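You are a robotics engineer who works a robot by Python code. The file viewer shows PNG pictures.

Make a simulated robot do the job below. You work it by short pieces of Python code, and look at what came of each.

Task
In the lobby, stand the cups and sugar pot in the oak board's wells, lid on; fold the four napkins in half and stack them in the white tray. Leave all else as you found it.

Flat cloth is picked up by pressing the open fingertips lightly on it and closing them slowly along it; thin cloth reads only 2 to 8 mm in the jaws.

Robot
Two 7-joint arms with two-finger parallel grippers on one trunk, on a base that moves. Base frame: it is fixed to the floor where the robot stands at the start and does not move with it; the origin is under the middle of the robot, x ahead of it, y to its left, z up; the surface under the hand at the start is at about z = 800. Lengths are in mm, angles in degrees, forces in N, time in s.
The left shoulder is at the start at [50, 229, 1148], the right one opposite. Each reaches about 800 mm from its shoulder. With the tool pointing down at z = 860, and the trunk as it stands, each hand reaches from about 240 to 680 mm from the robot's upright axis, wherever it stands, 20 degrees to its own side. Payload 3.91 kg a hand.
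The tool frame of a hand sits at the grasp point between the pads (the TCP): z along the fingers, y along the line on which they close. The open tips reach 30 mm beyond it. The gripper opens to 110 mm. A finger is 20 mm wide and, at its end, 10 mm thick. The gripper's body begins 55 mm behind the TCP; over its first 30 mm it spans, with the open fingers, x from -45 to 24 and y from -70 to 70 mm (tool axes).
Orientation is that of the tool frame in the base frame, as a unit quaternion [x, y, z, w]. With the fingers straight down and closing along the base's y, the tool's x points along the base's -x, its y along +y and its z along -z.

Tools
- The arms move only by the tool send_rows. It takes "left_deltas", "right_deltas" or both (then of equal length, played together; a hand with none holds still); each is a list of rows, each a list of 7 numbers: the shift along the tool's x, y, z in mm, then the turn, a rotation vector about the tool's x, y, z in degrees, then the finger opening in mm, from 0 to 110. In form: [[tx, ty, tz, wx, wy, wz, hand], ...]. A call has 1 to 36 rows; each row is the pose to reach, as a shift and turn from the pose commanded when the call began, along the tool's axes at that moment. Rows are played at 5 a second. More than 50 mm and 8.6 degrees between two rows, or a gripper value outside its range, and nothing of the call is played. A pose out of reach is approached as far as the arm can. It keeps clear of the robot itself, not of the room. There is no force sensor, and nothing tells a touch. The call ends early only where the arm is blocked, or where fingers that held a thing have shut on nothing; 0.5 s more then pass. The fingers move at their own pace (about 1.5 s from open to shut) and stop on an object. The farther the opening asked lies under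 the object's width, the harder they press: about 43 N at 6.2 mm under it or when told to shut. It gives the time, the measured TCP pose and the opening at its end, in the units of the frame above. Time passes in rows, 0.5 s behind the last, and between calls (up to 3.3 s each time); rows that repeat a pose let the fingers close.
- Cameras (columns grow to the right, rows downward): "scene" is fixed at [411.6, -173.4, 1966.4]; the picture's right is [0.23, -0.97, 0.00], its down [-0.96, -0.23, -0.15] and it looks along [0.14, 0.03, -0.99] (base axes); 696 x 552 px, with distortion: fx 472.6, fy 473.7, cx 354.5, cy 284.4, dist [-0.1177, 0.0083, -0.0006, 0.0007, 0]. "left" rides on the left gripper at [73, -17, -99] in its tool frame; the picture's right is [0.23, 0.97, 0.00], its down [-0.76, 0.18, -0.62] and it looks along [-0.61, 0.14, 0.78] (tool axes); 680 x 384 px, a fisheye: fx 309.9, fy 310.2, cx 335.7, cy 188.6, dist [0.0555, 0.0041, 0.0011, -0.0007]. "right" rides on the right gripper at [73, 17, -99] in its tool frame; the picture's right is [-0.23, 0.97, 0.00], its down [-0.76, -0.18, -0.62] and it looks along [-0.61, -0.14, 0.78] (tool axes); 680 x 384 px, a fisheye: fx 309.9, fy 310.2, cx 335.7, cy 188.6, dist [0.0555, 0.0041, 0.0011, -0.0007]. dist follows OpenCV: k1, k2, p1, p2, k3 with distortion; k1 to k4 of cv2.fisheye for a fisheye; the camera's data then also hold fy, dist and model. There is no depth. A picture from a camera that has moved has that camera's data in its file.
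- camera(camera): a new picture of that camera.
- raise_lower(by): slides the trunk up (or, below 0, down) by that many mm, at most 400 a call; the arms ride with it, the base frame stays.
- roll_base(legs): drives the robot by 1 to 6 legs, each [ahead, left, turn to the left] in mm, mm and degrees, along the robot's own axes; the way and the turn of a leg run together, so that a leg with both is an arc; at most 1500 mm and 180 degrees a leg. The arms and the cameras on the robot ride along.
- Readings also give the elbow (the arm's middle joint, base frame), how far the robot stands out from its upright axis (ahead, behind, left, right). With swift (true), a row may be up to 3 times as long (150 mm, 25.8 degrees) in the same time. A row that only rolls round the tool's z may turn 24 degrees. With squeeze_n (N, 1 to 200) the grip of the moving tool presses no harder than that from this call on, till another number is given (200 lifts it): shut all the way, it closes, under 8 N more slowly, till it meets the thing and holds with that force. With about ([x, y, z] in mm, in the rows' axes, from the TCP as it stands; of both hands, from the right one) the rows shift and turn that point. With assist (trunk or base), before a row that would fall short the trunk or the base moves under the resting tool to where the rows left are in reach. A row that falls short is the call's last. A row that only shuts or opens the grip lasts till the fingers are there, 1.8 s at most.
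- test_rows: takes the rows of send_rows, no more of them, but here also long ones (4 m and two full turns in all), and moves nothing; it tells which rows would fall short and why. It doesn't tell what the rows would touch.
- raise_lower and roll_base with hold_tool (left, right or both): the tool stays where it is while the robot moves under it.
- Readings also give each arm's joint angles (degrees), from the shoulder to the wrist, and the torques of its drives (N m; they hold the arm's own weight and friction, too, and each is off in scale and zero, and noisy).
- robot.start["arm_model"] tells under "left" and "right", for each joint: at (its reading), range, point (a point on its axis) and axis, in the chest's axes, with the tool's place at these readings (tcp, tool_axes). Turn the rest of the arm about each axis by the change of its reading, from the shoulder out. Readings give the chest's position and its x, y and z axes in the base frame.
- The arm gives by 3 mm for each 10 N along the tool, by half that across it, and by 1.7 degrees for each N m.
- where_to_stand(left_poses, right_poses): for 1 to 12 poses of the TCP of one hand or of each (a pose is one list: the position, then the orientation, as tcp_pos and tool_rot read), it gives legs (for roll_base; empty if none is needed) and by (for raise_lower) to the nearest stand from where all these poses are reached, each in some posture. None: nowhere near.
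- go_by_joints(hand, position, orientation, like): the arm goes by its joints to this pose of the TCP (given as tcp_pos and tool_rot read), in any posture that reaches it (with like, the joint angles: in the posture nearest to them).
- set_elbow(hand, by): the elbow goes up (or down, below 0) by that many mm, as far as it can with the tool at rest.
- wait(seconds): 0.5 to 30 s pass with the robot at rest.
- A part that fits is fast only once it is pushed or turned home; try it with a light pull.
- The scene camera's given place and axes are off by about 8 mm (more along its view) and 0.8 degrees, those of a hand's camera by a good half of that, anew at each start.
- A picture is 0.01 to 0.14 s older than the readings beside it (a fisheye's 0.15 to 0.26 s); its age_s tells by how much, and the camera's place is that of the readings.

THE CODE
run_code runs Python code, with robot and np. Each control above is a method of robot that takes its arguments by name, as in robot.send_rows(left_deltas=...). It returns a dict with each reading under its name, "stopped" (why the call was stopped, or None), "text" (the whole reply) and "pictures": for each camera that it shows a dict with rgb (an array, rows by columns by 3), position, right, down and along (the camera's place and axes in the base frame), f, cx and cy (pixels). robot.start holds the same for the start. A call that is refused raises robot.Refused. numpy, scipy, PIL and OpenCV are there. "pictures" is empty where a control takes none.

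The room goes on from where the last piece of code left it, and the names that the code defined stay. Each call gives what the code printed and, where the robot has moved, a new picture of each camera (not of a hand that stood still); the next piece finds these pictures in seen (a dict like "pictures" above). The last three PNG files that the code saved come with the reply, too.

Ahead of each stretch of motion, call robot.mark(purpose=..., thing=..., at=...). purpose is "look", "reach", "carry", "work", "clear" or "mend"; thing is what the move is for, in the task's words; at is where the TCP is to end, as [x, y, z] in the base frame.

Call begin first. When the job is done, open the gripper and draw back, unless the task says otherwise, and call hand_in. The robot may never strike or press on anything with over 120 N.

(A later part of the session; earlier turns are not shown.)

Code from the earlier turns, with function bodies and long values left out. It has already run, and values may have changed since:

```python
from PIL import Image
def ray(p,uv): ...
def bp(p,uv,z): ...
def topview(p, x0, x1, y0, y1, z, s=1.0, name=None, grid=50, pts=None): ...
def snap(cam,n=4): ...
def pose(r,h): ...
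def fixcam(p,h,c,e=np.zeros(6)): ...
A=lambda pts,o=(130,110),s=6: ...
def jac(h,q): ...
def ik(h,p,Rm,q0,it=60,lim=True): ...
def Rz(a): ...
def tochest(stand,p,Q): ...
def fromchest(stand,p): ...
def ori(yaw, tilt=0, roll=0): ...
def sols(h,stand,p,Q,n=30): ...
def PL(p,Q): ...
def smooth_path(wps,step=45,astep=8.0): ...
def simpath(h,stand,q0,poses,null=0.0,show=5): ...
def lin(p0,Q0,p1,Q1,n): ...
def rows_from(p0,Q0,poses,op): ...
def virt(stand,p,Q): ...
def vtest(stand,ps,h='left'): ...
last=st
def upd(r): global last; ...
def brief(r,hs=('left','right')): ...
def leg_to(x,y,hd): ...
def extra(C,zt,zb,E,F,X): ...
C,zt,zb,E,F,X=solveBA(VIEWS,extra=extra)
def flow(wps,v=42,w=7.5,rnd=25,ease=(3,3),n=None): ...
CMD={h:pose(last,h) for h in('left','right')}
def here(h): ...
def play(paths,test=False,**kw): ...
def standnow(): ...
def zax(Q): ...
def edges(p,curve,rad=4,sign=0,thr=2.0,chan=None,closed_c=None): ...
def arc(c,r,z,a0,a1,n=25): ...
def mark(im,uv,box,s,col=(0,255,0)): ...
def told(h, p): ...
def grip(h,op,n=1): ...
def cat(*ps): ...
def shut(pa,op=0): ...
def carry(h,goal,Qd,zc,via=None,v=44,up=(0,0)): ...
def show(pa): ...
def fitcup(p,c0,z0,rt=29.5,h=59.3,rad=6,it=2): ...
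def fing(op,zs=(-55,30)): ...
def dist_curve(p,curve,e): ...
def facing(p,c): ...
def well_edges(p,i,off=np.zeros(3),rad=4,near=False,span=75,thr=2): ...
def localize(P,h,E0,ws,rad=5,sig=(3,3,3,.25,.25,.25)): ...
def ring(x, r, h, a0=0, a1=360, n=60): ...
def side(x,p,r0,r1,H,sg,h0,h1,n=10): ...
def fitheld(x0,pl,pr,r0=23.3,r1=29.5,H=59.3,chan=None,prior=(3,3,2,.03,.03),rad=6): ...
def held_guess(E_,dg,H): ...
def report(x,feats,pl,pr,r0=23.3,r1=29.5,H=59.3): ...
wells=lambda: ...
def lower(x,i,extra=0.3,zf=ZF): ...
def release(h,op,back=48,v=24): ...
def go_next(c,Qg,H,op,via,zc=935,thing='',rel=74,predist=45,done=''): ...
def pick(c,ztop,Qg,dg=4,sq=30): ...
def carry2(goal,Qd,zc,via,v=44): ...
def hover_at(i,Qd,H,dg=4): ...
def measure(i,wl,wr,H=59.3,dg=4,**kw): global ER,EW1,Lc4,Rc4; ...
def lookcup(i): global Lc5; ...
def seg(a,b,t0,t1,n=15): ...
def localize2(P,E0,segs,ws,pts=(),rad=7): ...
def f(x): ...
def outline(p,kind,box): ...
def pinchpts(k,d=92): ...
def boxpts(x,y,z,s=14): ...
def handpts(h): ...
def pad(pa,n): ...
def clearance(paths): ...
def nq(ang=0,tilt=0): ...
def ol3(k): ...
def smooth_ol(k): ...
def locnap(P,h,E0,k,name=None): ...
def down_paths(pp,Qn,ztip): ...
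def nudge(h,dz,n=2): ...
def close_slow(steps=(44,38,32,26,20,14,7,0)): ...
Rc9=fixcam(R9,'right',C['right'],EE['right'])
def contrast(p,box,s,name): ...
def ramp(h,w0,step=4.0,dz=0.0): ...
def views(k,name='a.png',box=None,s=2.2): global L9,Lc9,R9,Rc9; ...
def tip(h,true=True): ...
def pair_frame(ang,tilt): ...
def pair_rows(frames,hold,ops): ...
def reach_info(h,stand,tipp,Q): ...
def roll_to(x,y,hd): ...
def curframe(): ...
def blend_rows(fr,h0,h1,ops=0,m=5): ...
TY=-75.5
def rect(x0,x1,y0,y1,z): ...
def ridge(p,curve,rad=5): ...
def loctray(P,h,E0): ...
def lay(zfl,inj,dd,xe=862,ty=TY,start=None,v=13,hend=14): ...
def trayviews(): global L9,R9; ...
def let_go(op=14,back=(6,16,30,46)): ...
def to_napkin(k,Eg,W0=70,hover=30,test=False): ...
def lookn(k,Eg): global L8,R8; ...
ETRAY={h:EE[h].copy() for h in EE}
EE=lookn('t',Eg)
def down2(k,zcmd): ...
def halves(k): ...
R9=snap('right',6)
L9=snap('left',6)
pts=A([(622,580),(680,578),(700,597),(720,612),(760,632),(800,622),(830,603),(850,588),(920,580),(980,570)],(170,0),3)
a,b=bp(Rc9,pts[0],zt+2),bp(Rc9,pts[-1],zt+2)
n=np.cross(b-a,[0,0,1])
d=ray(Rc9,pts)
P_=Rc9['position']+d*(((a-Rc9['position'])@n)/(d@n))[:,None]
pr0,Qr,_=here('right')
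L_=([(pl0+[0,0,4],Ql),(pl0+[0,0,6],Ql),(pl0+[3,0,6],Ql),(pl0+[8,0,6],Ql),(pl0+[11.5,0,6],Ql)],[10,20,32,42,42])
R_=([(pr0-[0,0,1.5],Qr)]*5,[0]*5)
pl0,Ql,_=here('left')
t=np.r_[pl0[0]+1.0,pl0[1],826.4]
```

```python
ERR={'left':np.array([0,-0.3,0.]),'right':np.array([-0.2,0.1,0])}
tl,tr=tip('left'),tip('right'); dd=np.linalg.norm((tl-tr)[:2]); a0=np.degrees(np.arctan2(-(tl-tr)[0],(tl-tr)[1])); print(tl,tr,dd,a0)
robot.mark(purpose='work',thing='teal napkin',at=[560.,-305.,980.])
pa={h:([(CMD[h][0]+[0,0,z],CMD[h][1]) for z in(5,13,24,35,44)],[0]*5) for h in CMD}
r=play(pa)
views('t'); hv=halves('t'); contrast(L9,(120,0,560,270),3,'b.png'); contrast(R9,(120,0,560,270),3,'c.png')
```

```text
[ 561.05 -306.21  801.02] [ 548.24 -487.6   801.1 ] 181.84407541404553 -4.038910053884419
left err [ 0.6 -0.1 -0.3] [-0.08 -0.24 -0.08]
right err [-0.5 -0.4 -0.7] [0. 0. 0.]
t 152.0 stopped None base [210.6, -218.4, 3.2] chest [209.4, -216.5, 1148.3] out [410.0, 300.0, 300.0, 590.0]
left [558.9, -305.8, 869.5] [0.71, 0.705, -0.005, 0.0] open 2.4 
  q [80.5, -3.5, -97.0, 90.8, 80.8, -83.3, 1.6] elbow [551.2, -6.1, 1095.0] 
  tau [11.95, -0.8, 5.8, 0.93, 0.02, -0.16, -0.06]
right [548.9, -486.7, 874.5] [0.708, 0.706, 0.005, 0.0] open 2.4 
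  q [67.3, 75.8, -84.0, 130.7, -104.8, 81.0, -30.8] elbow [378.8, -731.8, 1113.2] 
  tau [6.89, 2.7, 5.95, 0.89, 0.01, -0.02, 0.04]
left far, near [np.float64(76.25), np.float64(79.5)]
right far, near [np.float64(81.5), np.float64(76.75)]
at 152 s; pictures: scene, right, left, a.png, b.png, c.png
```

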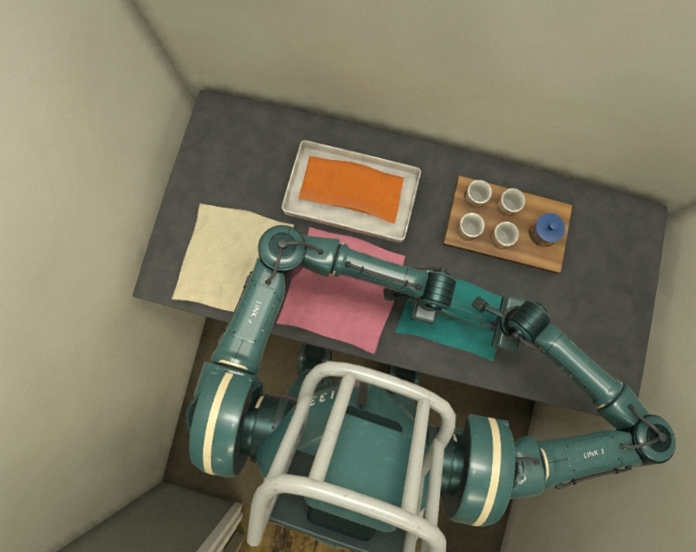

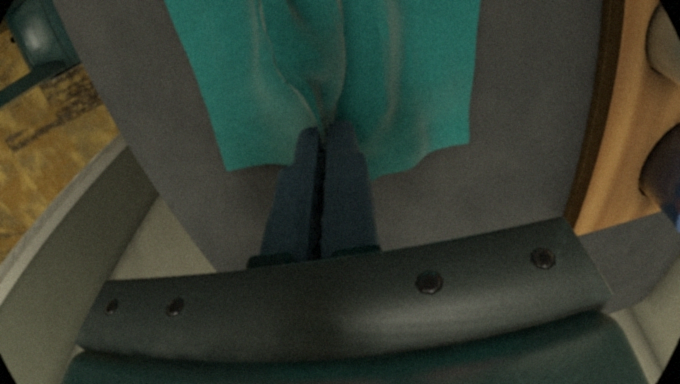

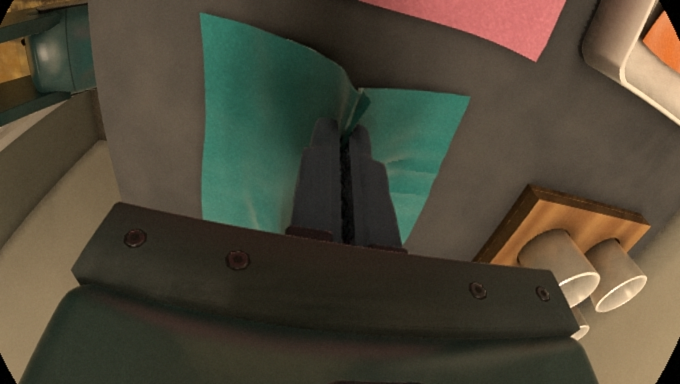

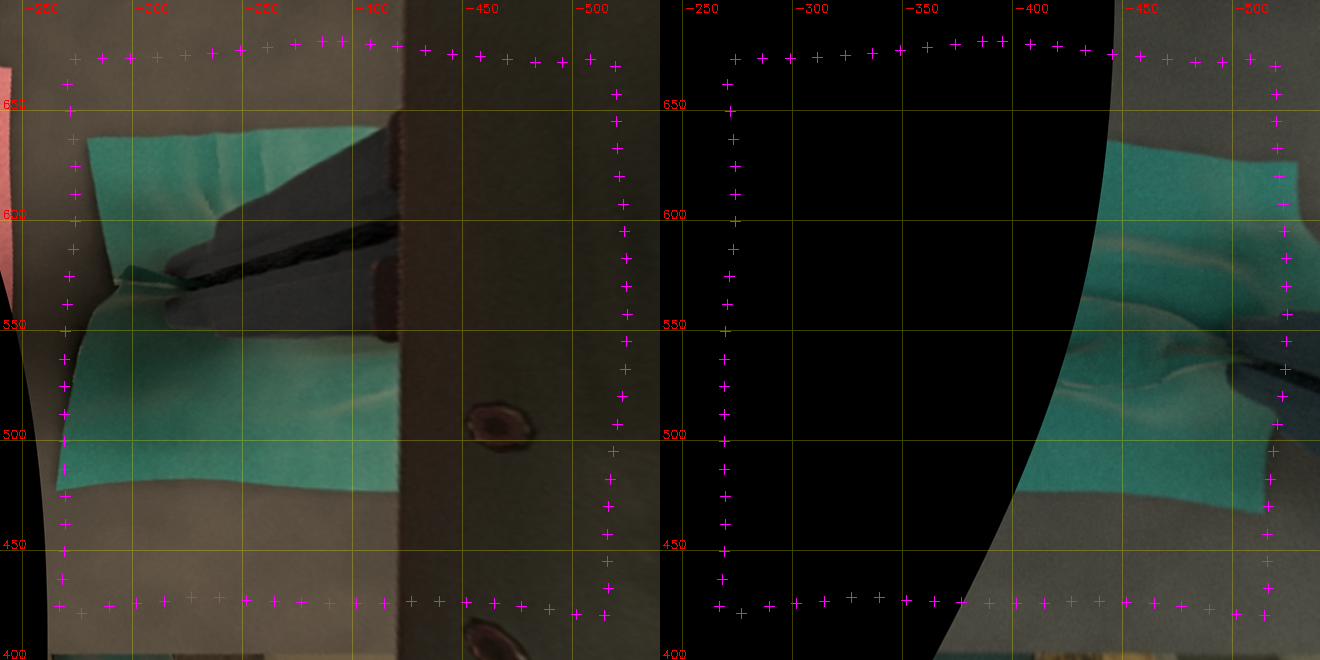

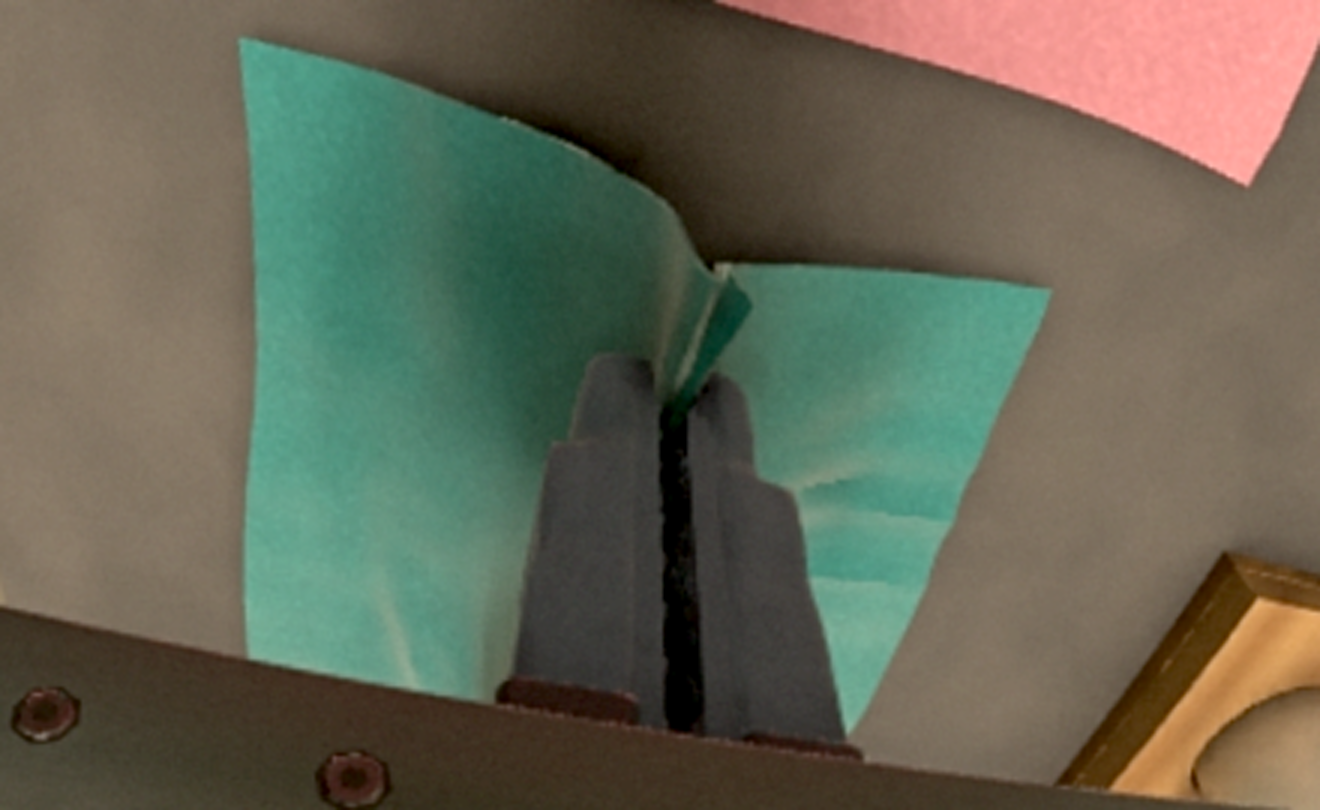

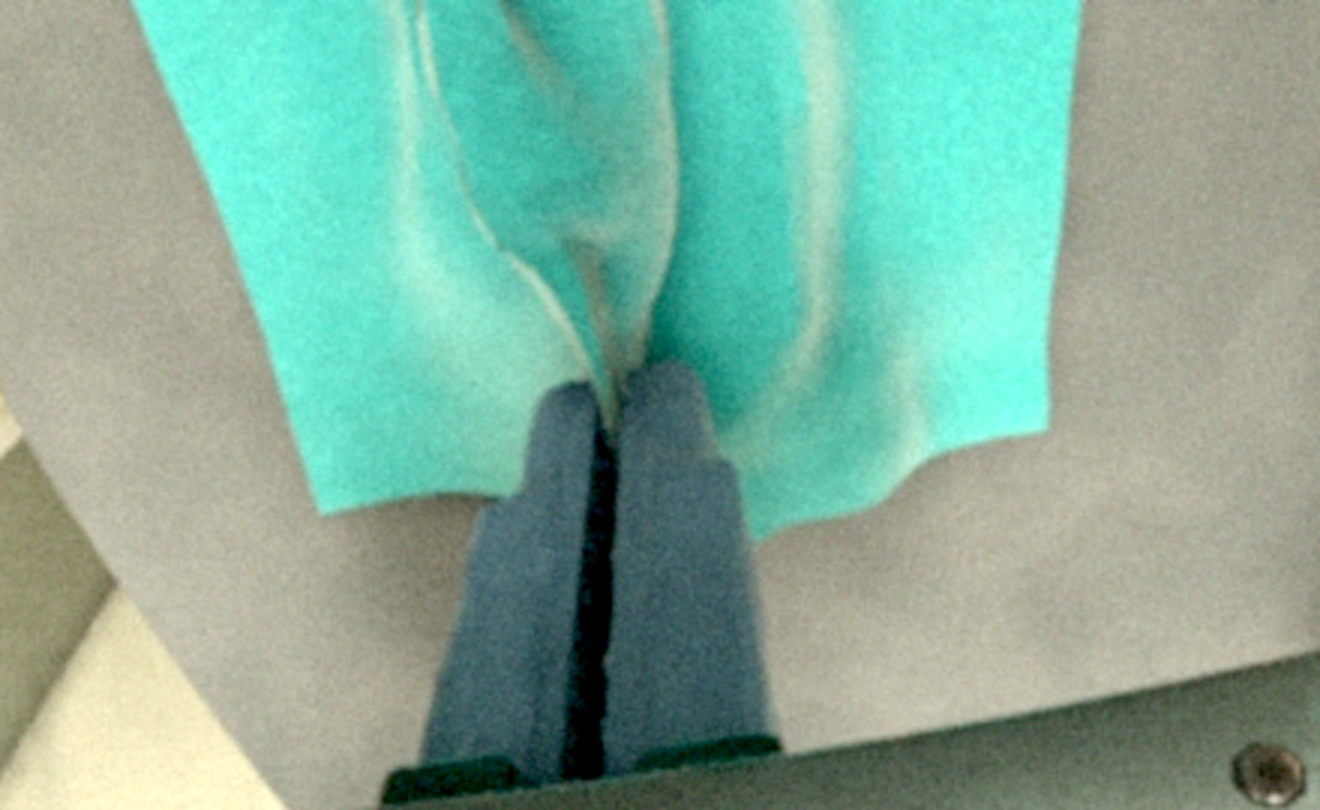

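```python
def to_tray(inj,dd,via,zfl,xt=846):
    global EE,ERR
    ERR={h:pose(last,h)[0]-CMD[h][0] for h in EE}
    for h in ERR:
        if ERR[h][2]>1.5: ERR[h][2]=0
    c0,F0,h0=curframe(); L=124.5-(inj['left']+inj['right'])/2; o=(inj['left']-inj['right'])/2
    F1=pair_frame(0,25)
    H1={h:np.array([0,sg*dd/2,-sg*o])-F1.inv().apply(ETRAY[h][:3]-EE[h][:3]) for h,sg in(('left',1),('right',-1))}
    zc=836+L+28
    wp=[(c0,F0,0),(np.r_[c0[:2],zt+L+30],F0,0)]+[(np.r_[xy,zc],pair_frame(0,t),0) for xy,t in via]+[(np.array([xt,TY,zfl+L+20]),F1,0)]
    fr,_=flow(wp,v=34,ease=(4,5),rnd=24)
    pa=blend_rows(fr,h0,H1,m=len(fr)-2); print(len(fr),min(clearance(pa)))
    r=play(pa); EE={h:ETRAY[h].copy() for h in ETRAY}; ERR={h:pose(last,h)[0]-CMD[h][0] for h in EE}; return r
INJ={'left':28,'right':26}
robot.mark(purpose='carry',thing='teal napkin',at=[765.,17.,840.])
r=to_tray(INJ,181,[((640,-265),5),((720,-150),12),((805,TY-5),21)],807)
trayviews()
```

```text
21 33
left err [ 0.9 -0.3 -0.6] [ 0.13  0.09 -0.22]
right err [-0.1  0.  -0.4] [0.08 0.07 0.02]
t 156.7 stopped None base [210.6, -218.4, 3.2] chest [209.5, -216.4, 1147.2] out [660.0, 300.0, 450.0, 300.0]
left [831.1, 15.0, 947.2] [0.692, 0.689, 0.153, 0.152] open 2.4 
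  q [86.8, 33.8, -89.8, 75.8, 71.3, -68.7, -48.2] elbow [505.1, 186.1, 1132.0] 
  tau [15.13, 0.53, 6.02, 0.42, -0.38, 0.25, 0.03]
right [831.3, -162.7, 957.1] [0.69, 0.69, 0.153, 0.152] open 2.4 
  q [85.9, 1.2, -86.1, 57.4, -117.3, 78.5, -28.6] elbow [581.0, -411.1, 1126.0] 
  tau [16.27, -0.04, 5.67, 0.14, -0.45, -0.21, 0.1]
at 157 s; pictures: scene, right, left, a.png, b.png, c.png
```

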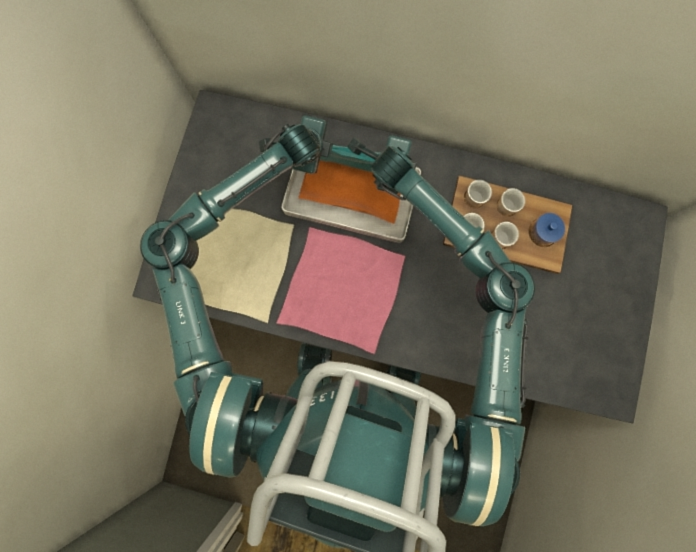

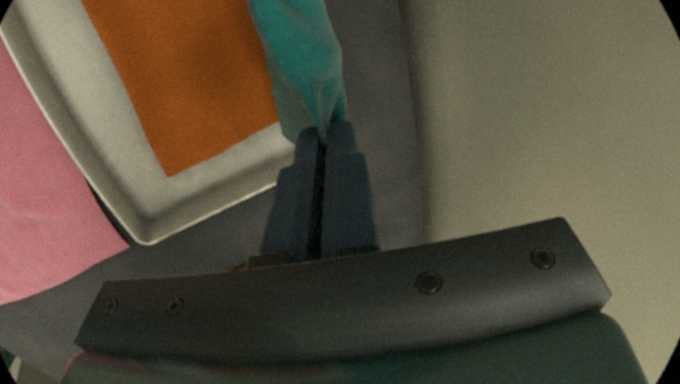

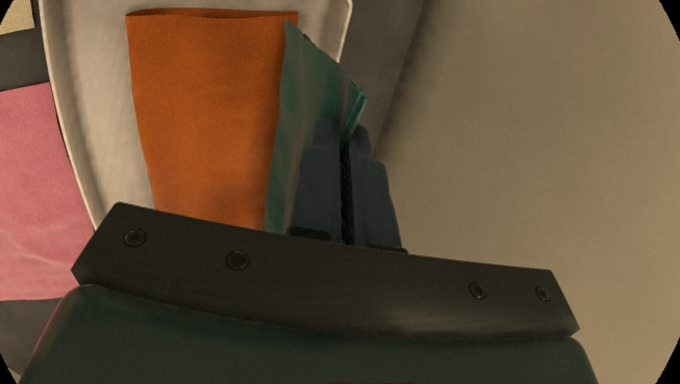

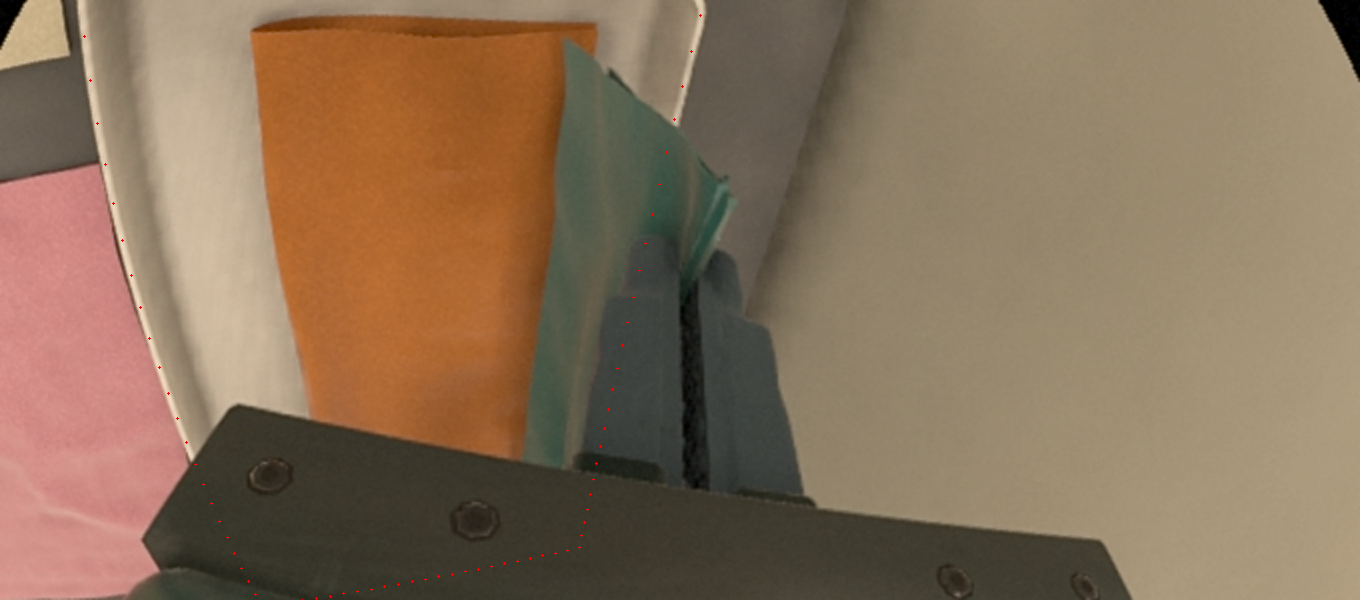

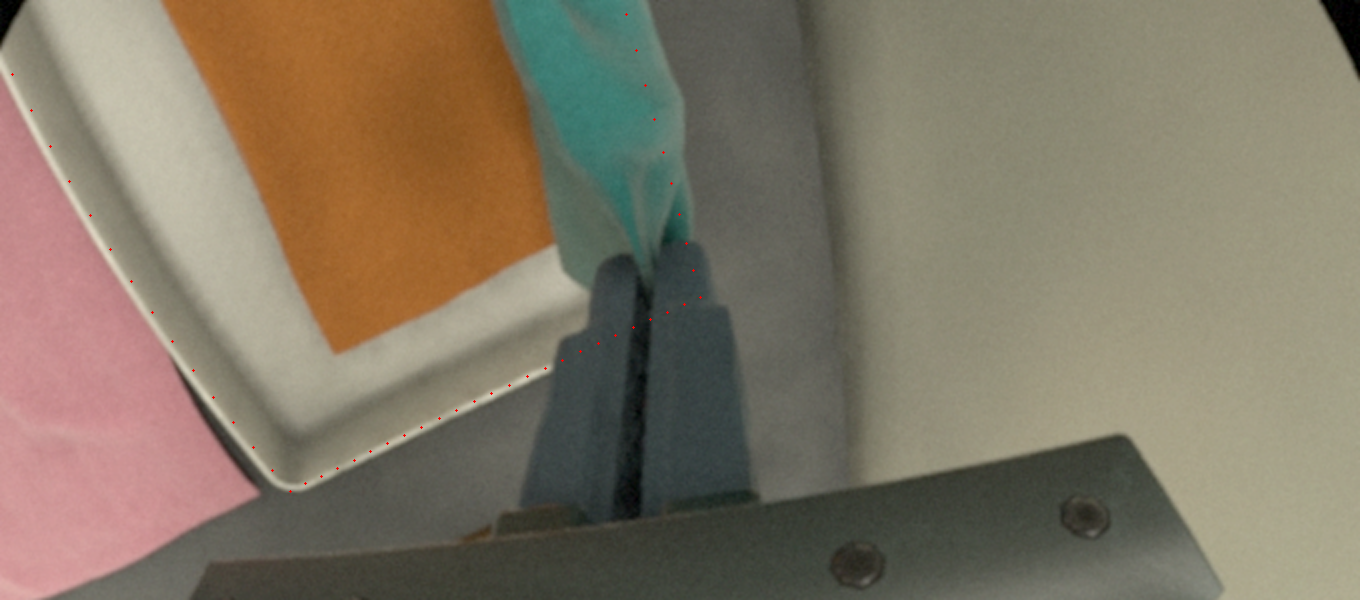

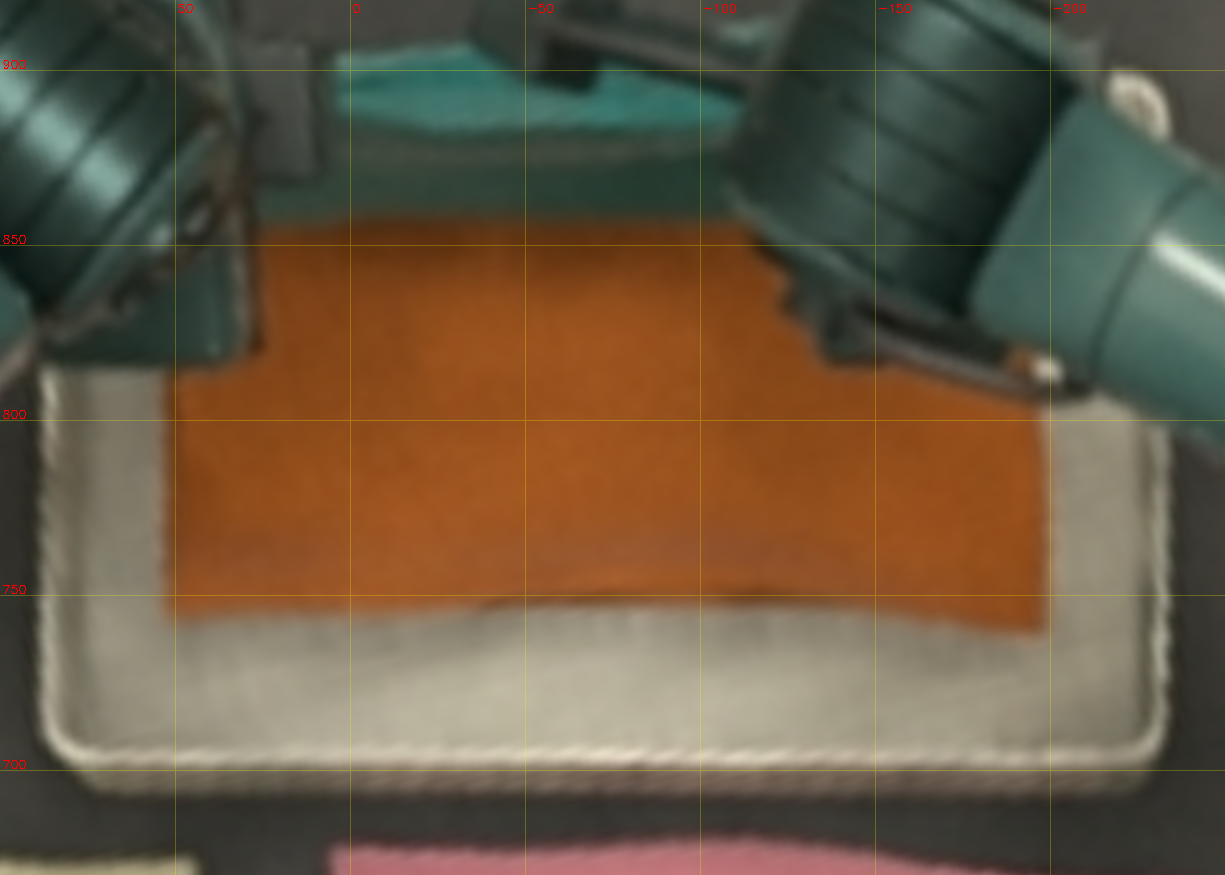

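```python
pa=lay(807,INJ,181,xe=860,hend=15); r=play(pa); print(tip('left'),tip('right')); trayviews()
```

```text
left err [ 0.4 -0.7 -1.3] [ 0.1   0.05 -0.05]
right err [-0.5 -0.6 -0.7] [ 0.34  0.23 -0.22]
t 160.4 stopped None base [210.6, -218.4, 3.2] chest [209.7, -216.7, 1149.3] out [580.0, 300.0, 510.0, 320.0]
left [745.8, 14.8, 840.7] [0.665, 0.664, 0.242, 0.241] open 2.4 
  q [71.0, 47.1, -95.7, 102.9, 32.8, -56.1, -16.9] elbow [445.8, 241.0, 1074.2] 
  tau [12.02, 1.34, 5.63, 1.79, -0.59, -0.06, -0.02]
right [744.8, -163.8, 849.2] [0.667, 0.663, 0.242, 0.239] open 2.4 
  q [75.1, 8.7, -99.9, 86.1, -145.2, 76.1, 3.8] elbow [572.1, -451.9, 1066.0] 
  tau [13.0, -1.45, 6.87, 0.27, -0.64, -0.03, 0.01]
[767.97  14.61 821.  ] [ 765.99 -166.6   821.92]
at 161 s; pictures: scene, right, left, a.png, b.png, c.png
```

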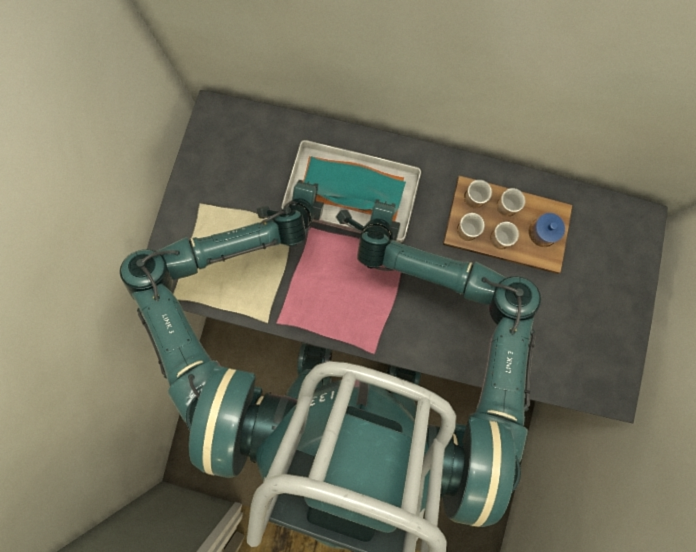

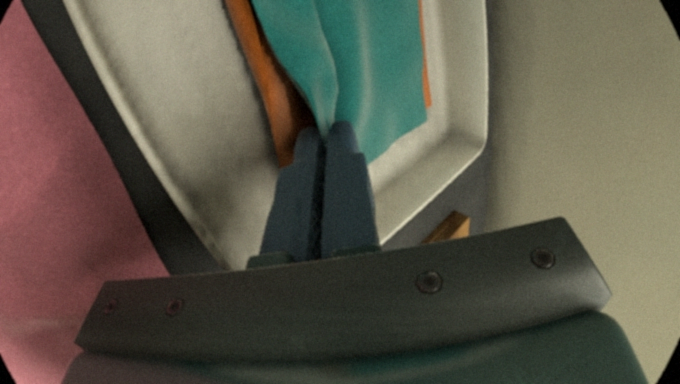

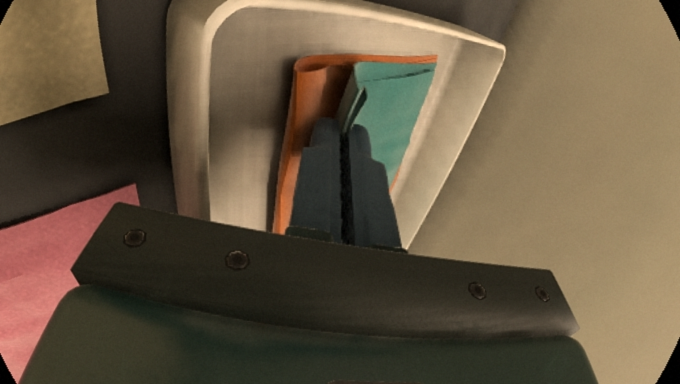

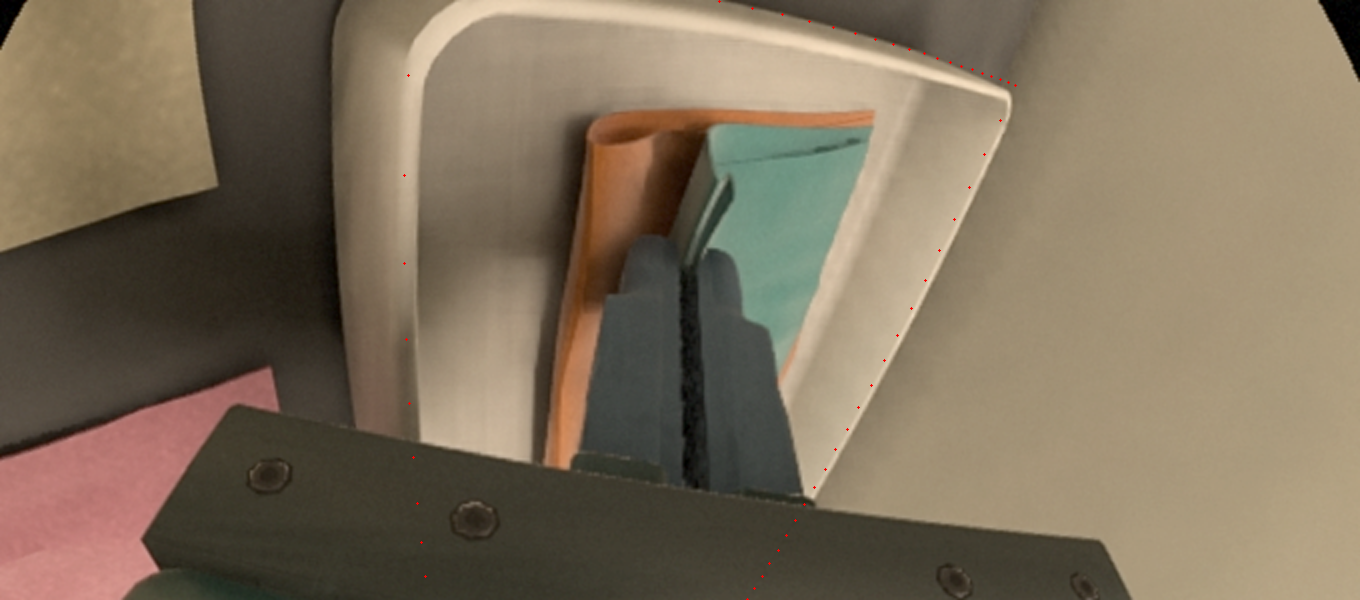

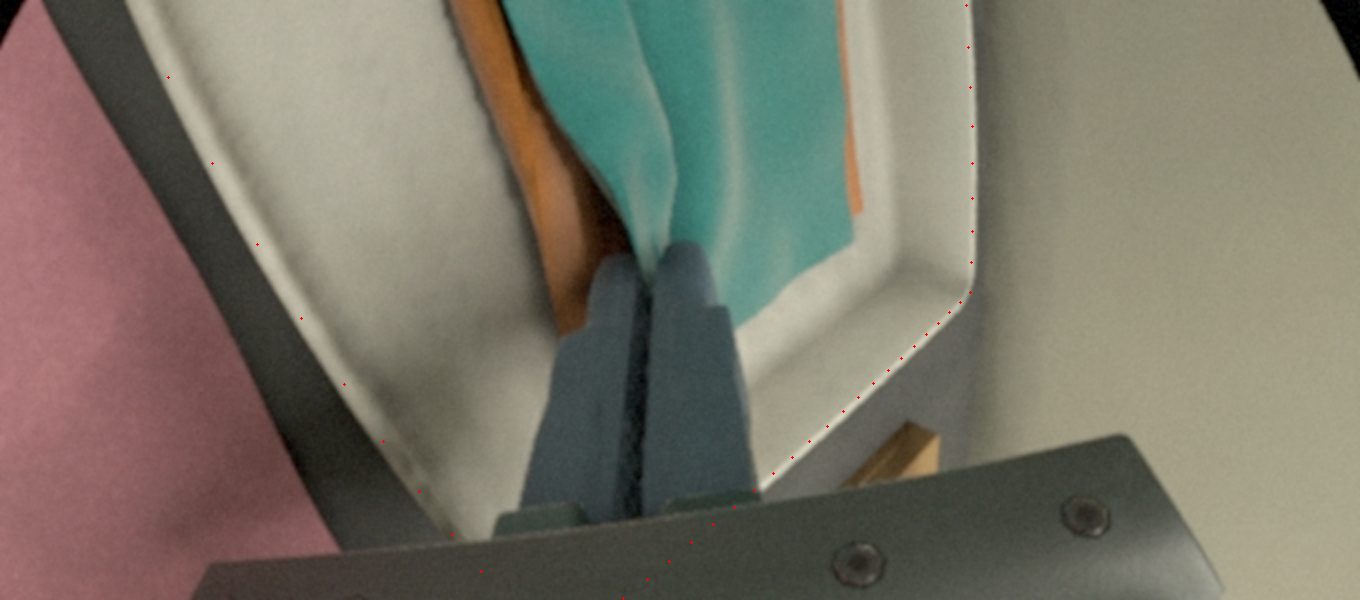

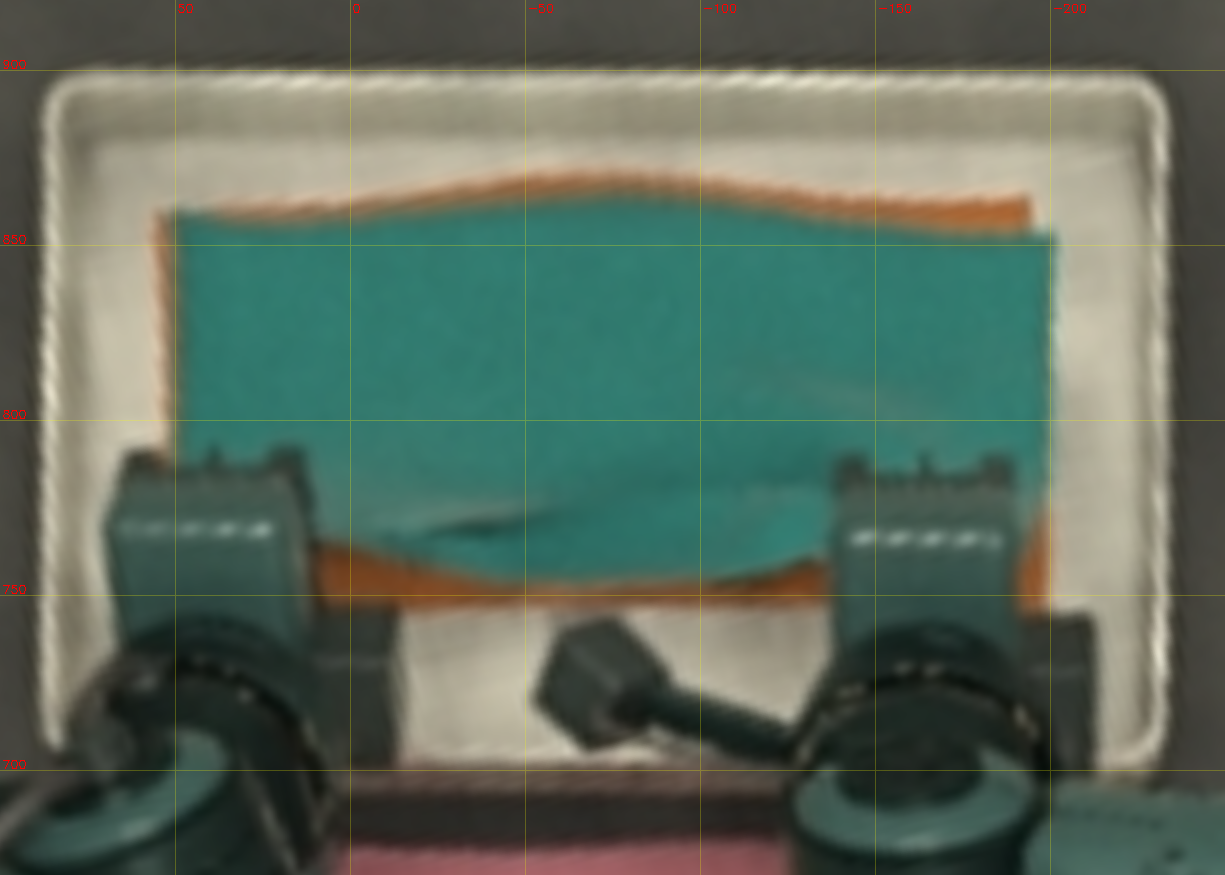

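```python
p=let_go()
print({h:(np.round(p[h][0][-1][0],1),p[h][1]) for h in p})
```

```text
{'left': (array([715.8,  15.5, 877.2]), [14, 14, 14, 14, 14]), 'right': (array([ 715.8, -163.2,  885.1]), [14, 14, 14, 14, 14])}
at 161 s; pictures: none, as the robot has not moved
```

```python
robot.mark(purpose='clear',thing='teal napkin',at=[716.,15.,877.])
r=play(let_go()); trayviews()
```

```text
left err [ 0.8 -0.6 -0.6] [ 0.1   0.05 -0.05]
right err [-0.7 -0.2 -0.7] [-0.23  0.08 -0.08]
t 162.2 stopped None base [210.6, -218.4, 3.2] chest [209.8, -216.5, 1149.0] out [560.0, 300.0, 520.0, 320.0]
left [716.6, 14.9, 876.6] [0.665, 0.664, 0.242, 0.241] open 14.4 
  q [74.8, 51.8, -95.8, 112.9, 34.8, -61.4, -15.6] elbow [431.8, 256.9, 1093.1] 
  tau [11.44, 0.63, 6.34, 1.33, -0.44, 0.09, -0.06]
right [715.1, -163.4, 884.4] [0.665, 0.665, 0.24, 0.243] open 14.4 
  q [77.9, 9.9, -98.2, 95.1, -143.1, 83.5, 6.1] elbow [576.0, -459.0, 1082.0] 
  tau [13.53, -0.73, 7.02, 1.23, -0.58, 0.14, 0.12]
at 162 s; pictures: scene, right, left, a.png, b.png, c.png
```

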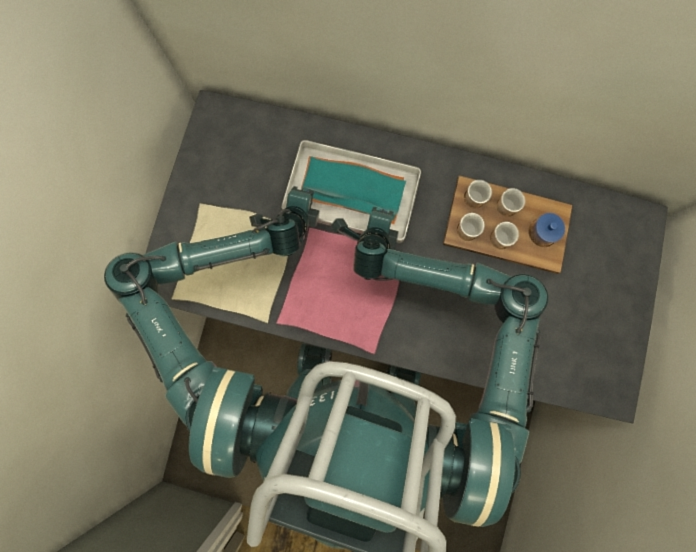

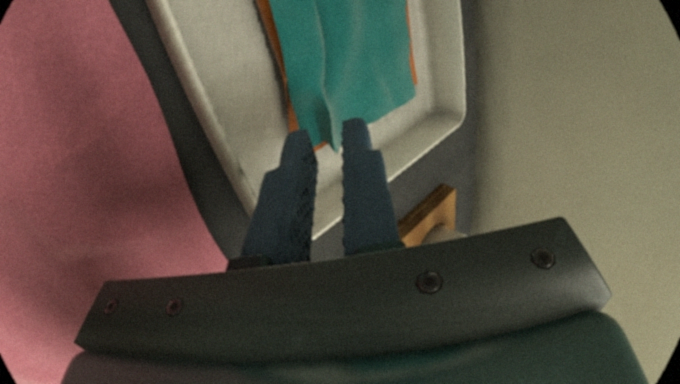

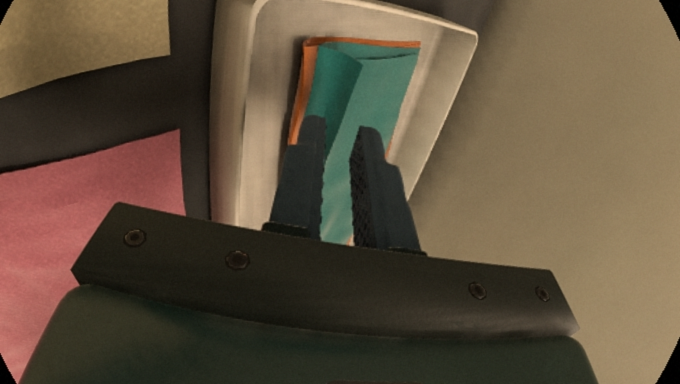

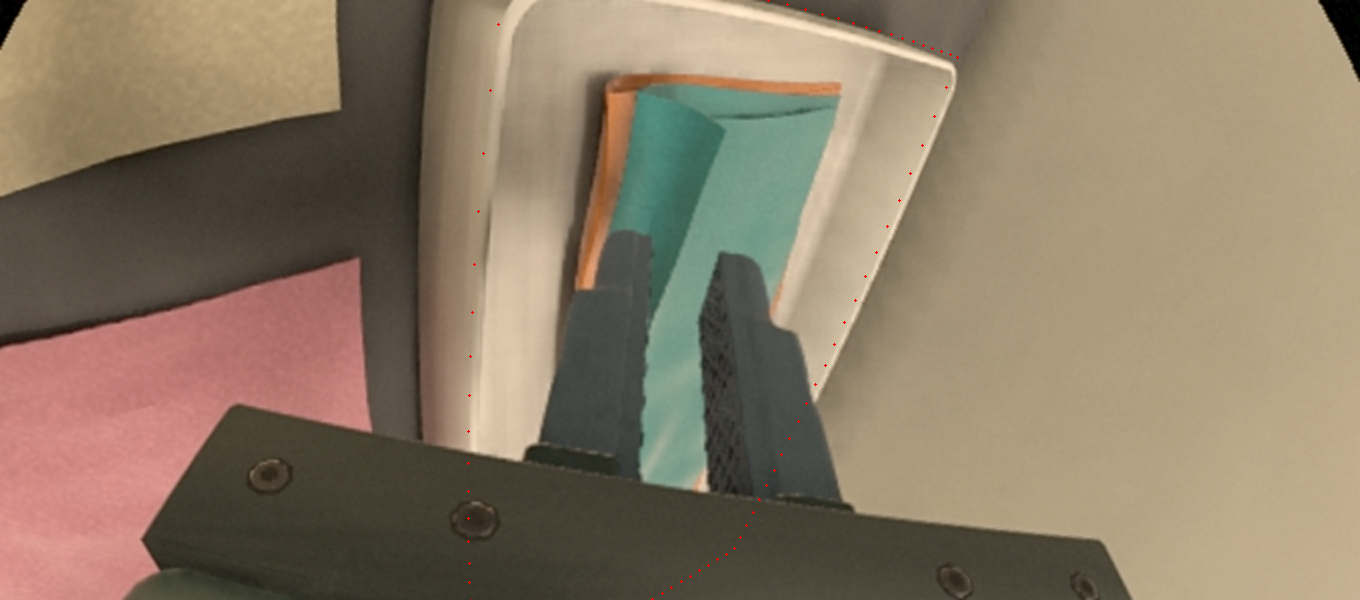

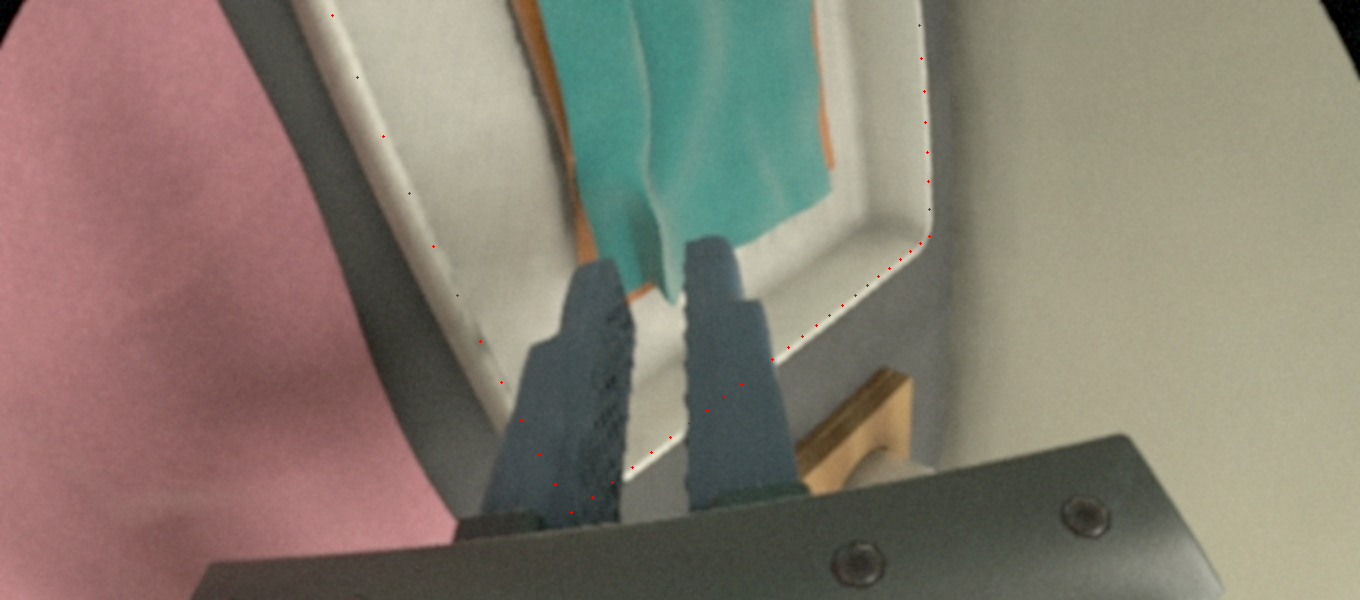

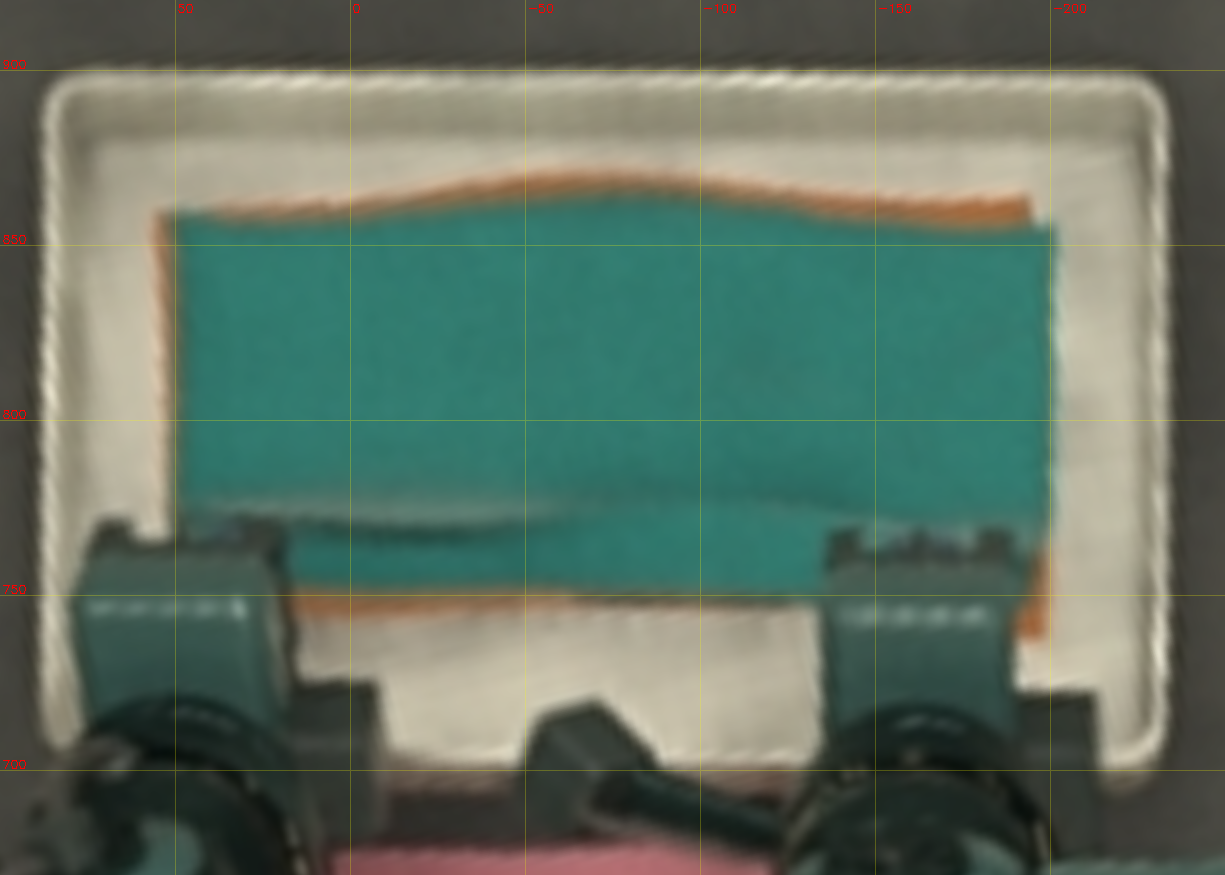

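```python
L9=snap('left',8); R9=snap('right',8)
contrast(L9,(275,25,435,165),8,'a.png'); contrast(R9,(245,0,435,175),6,'b.png')
Lc9=fixcam(L9,'left',C['left'],EE['left']); Rc9=fixcam(R9,'right',C['right'],EE['right'])
print(Lc9['position'],Rc9['position'],tip('left'),tip('right'))
Image.fromarray(np.vstack([topview(p,720,890,-230,80,810,3.5,grid=25) for p in (Lc9,Rc9)])).save('c.png')
```

```text
[641.82  84.71 944.09] [672.62 -96.03 964.77] [738.77  14.71 856.9 ] [ 736.35 -166.38  857.17]
at 162 s; pictures: a.png, b.png, c.png
```

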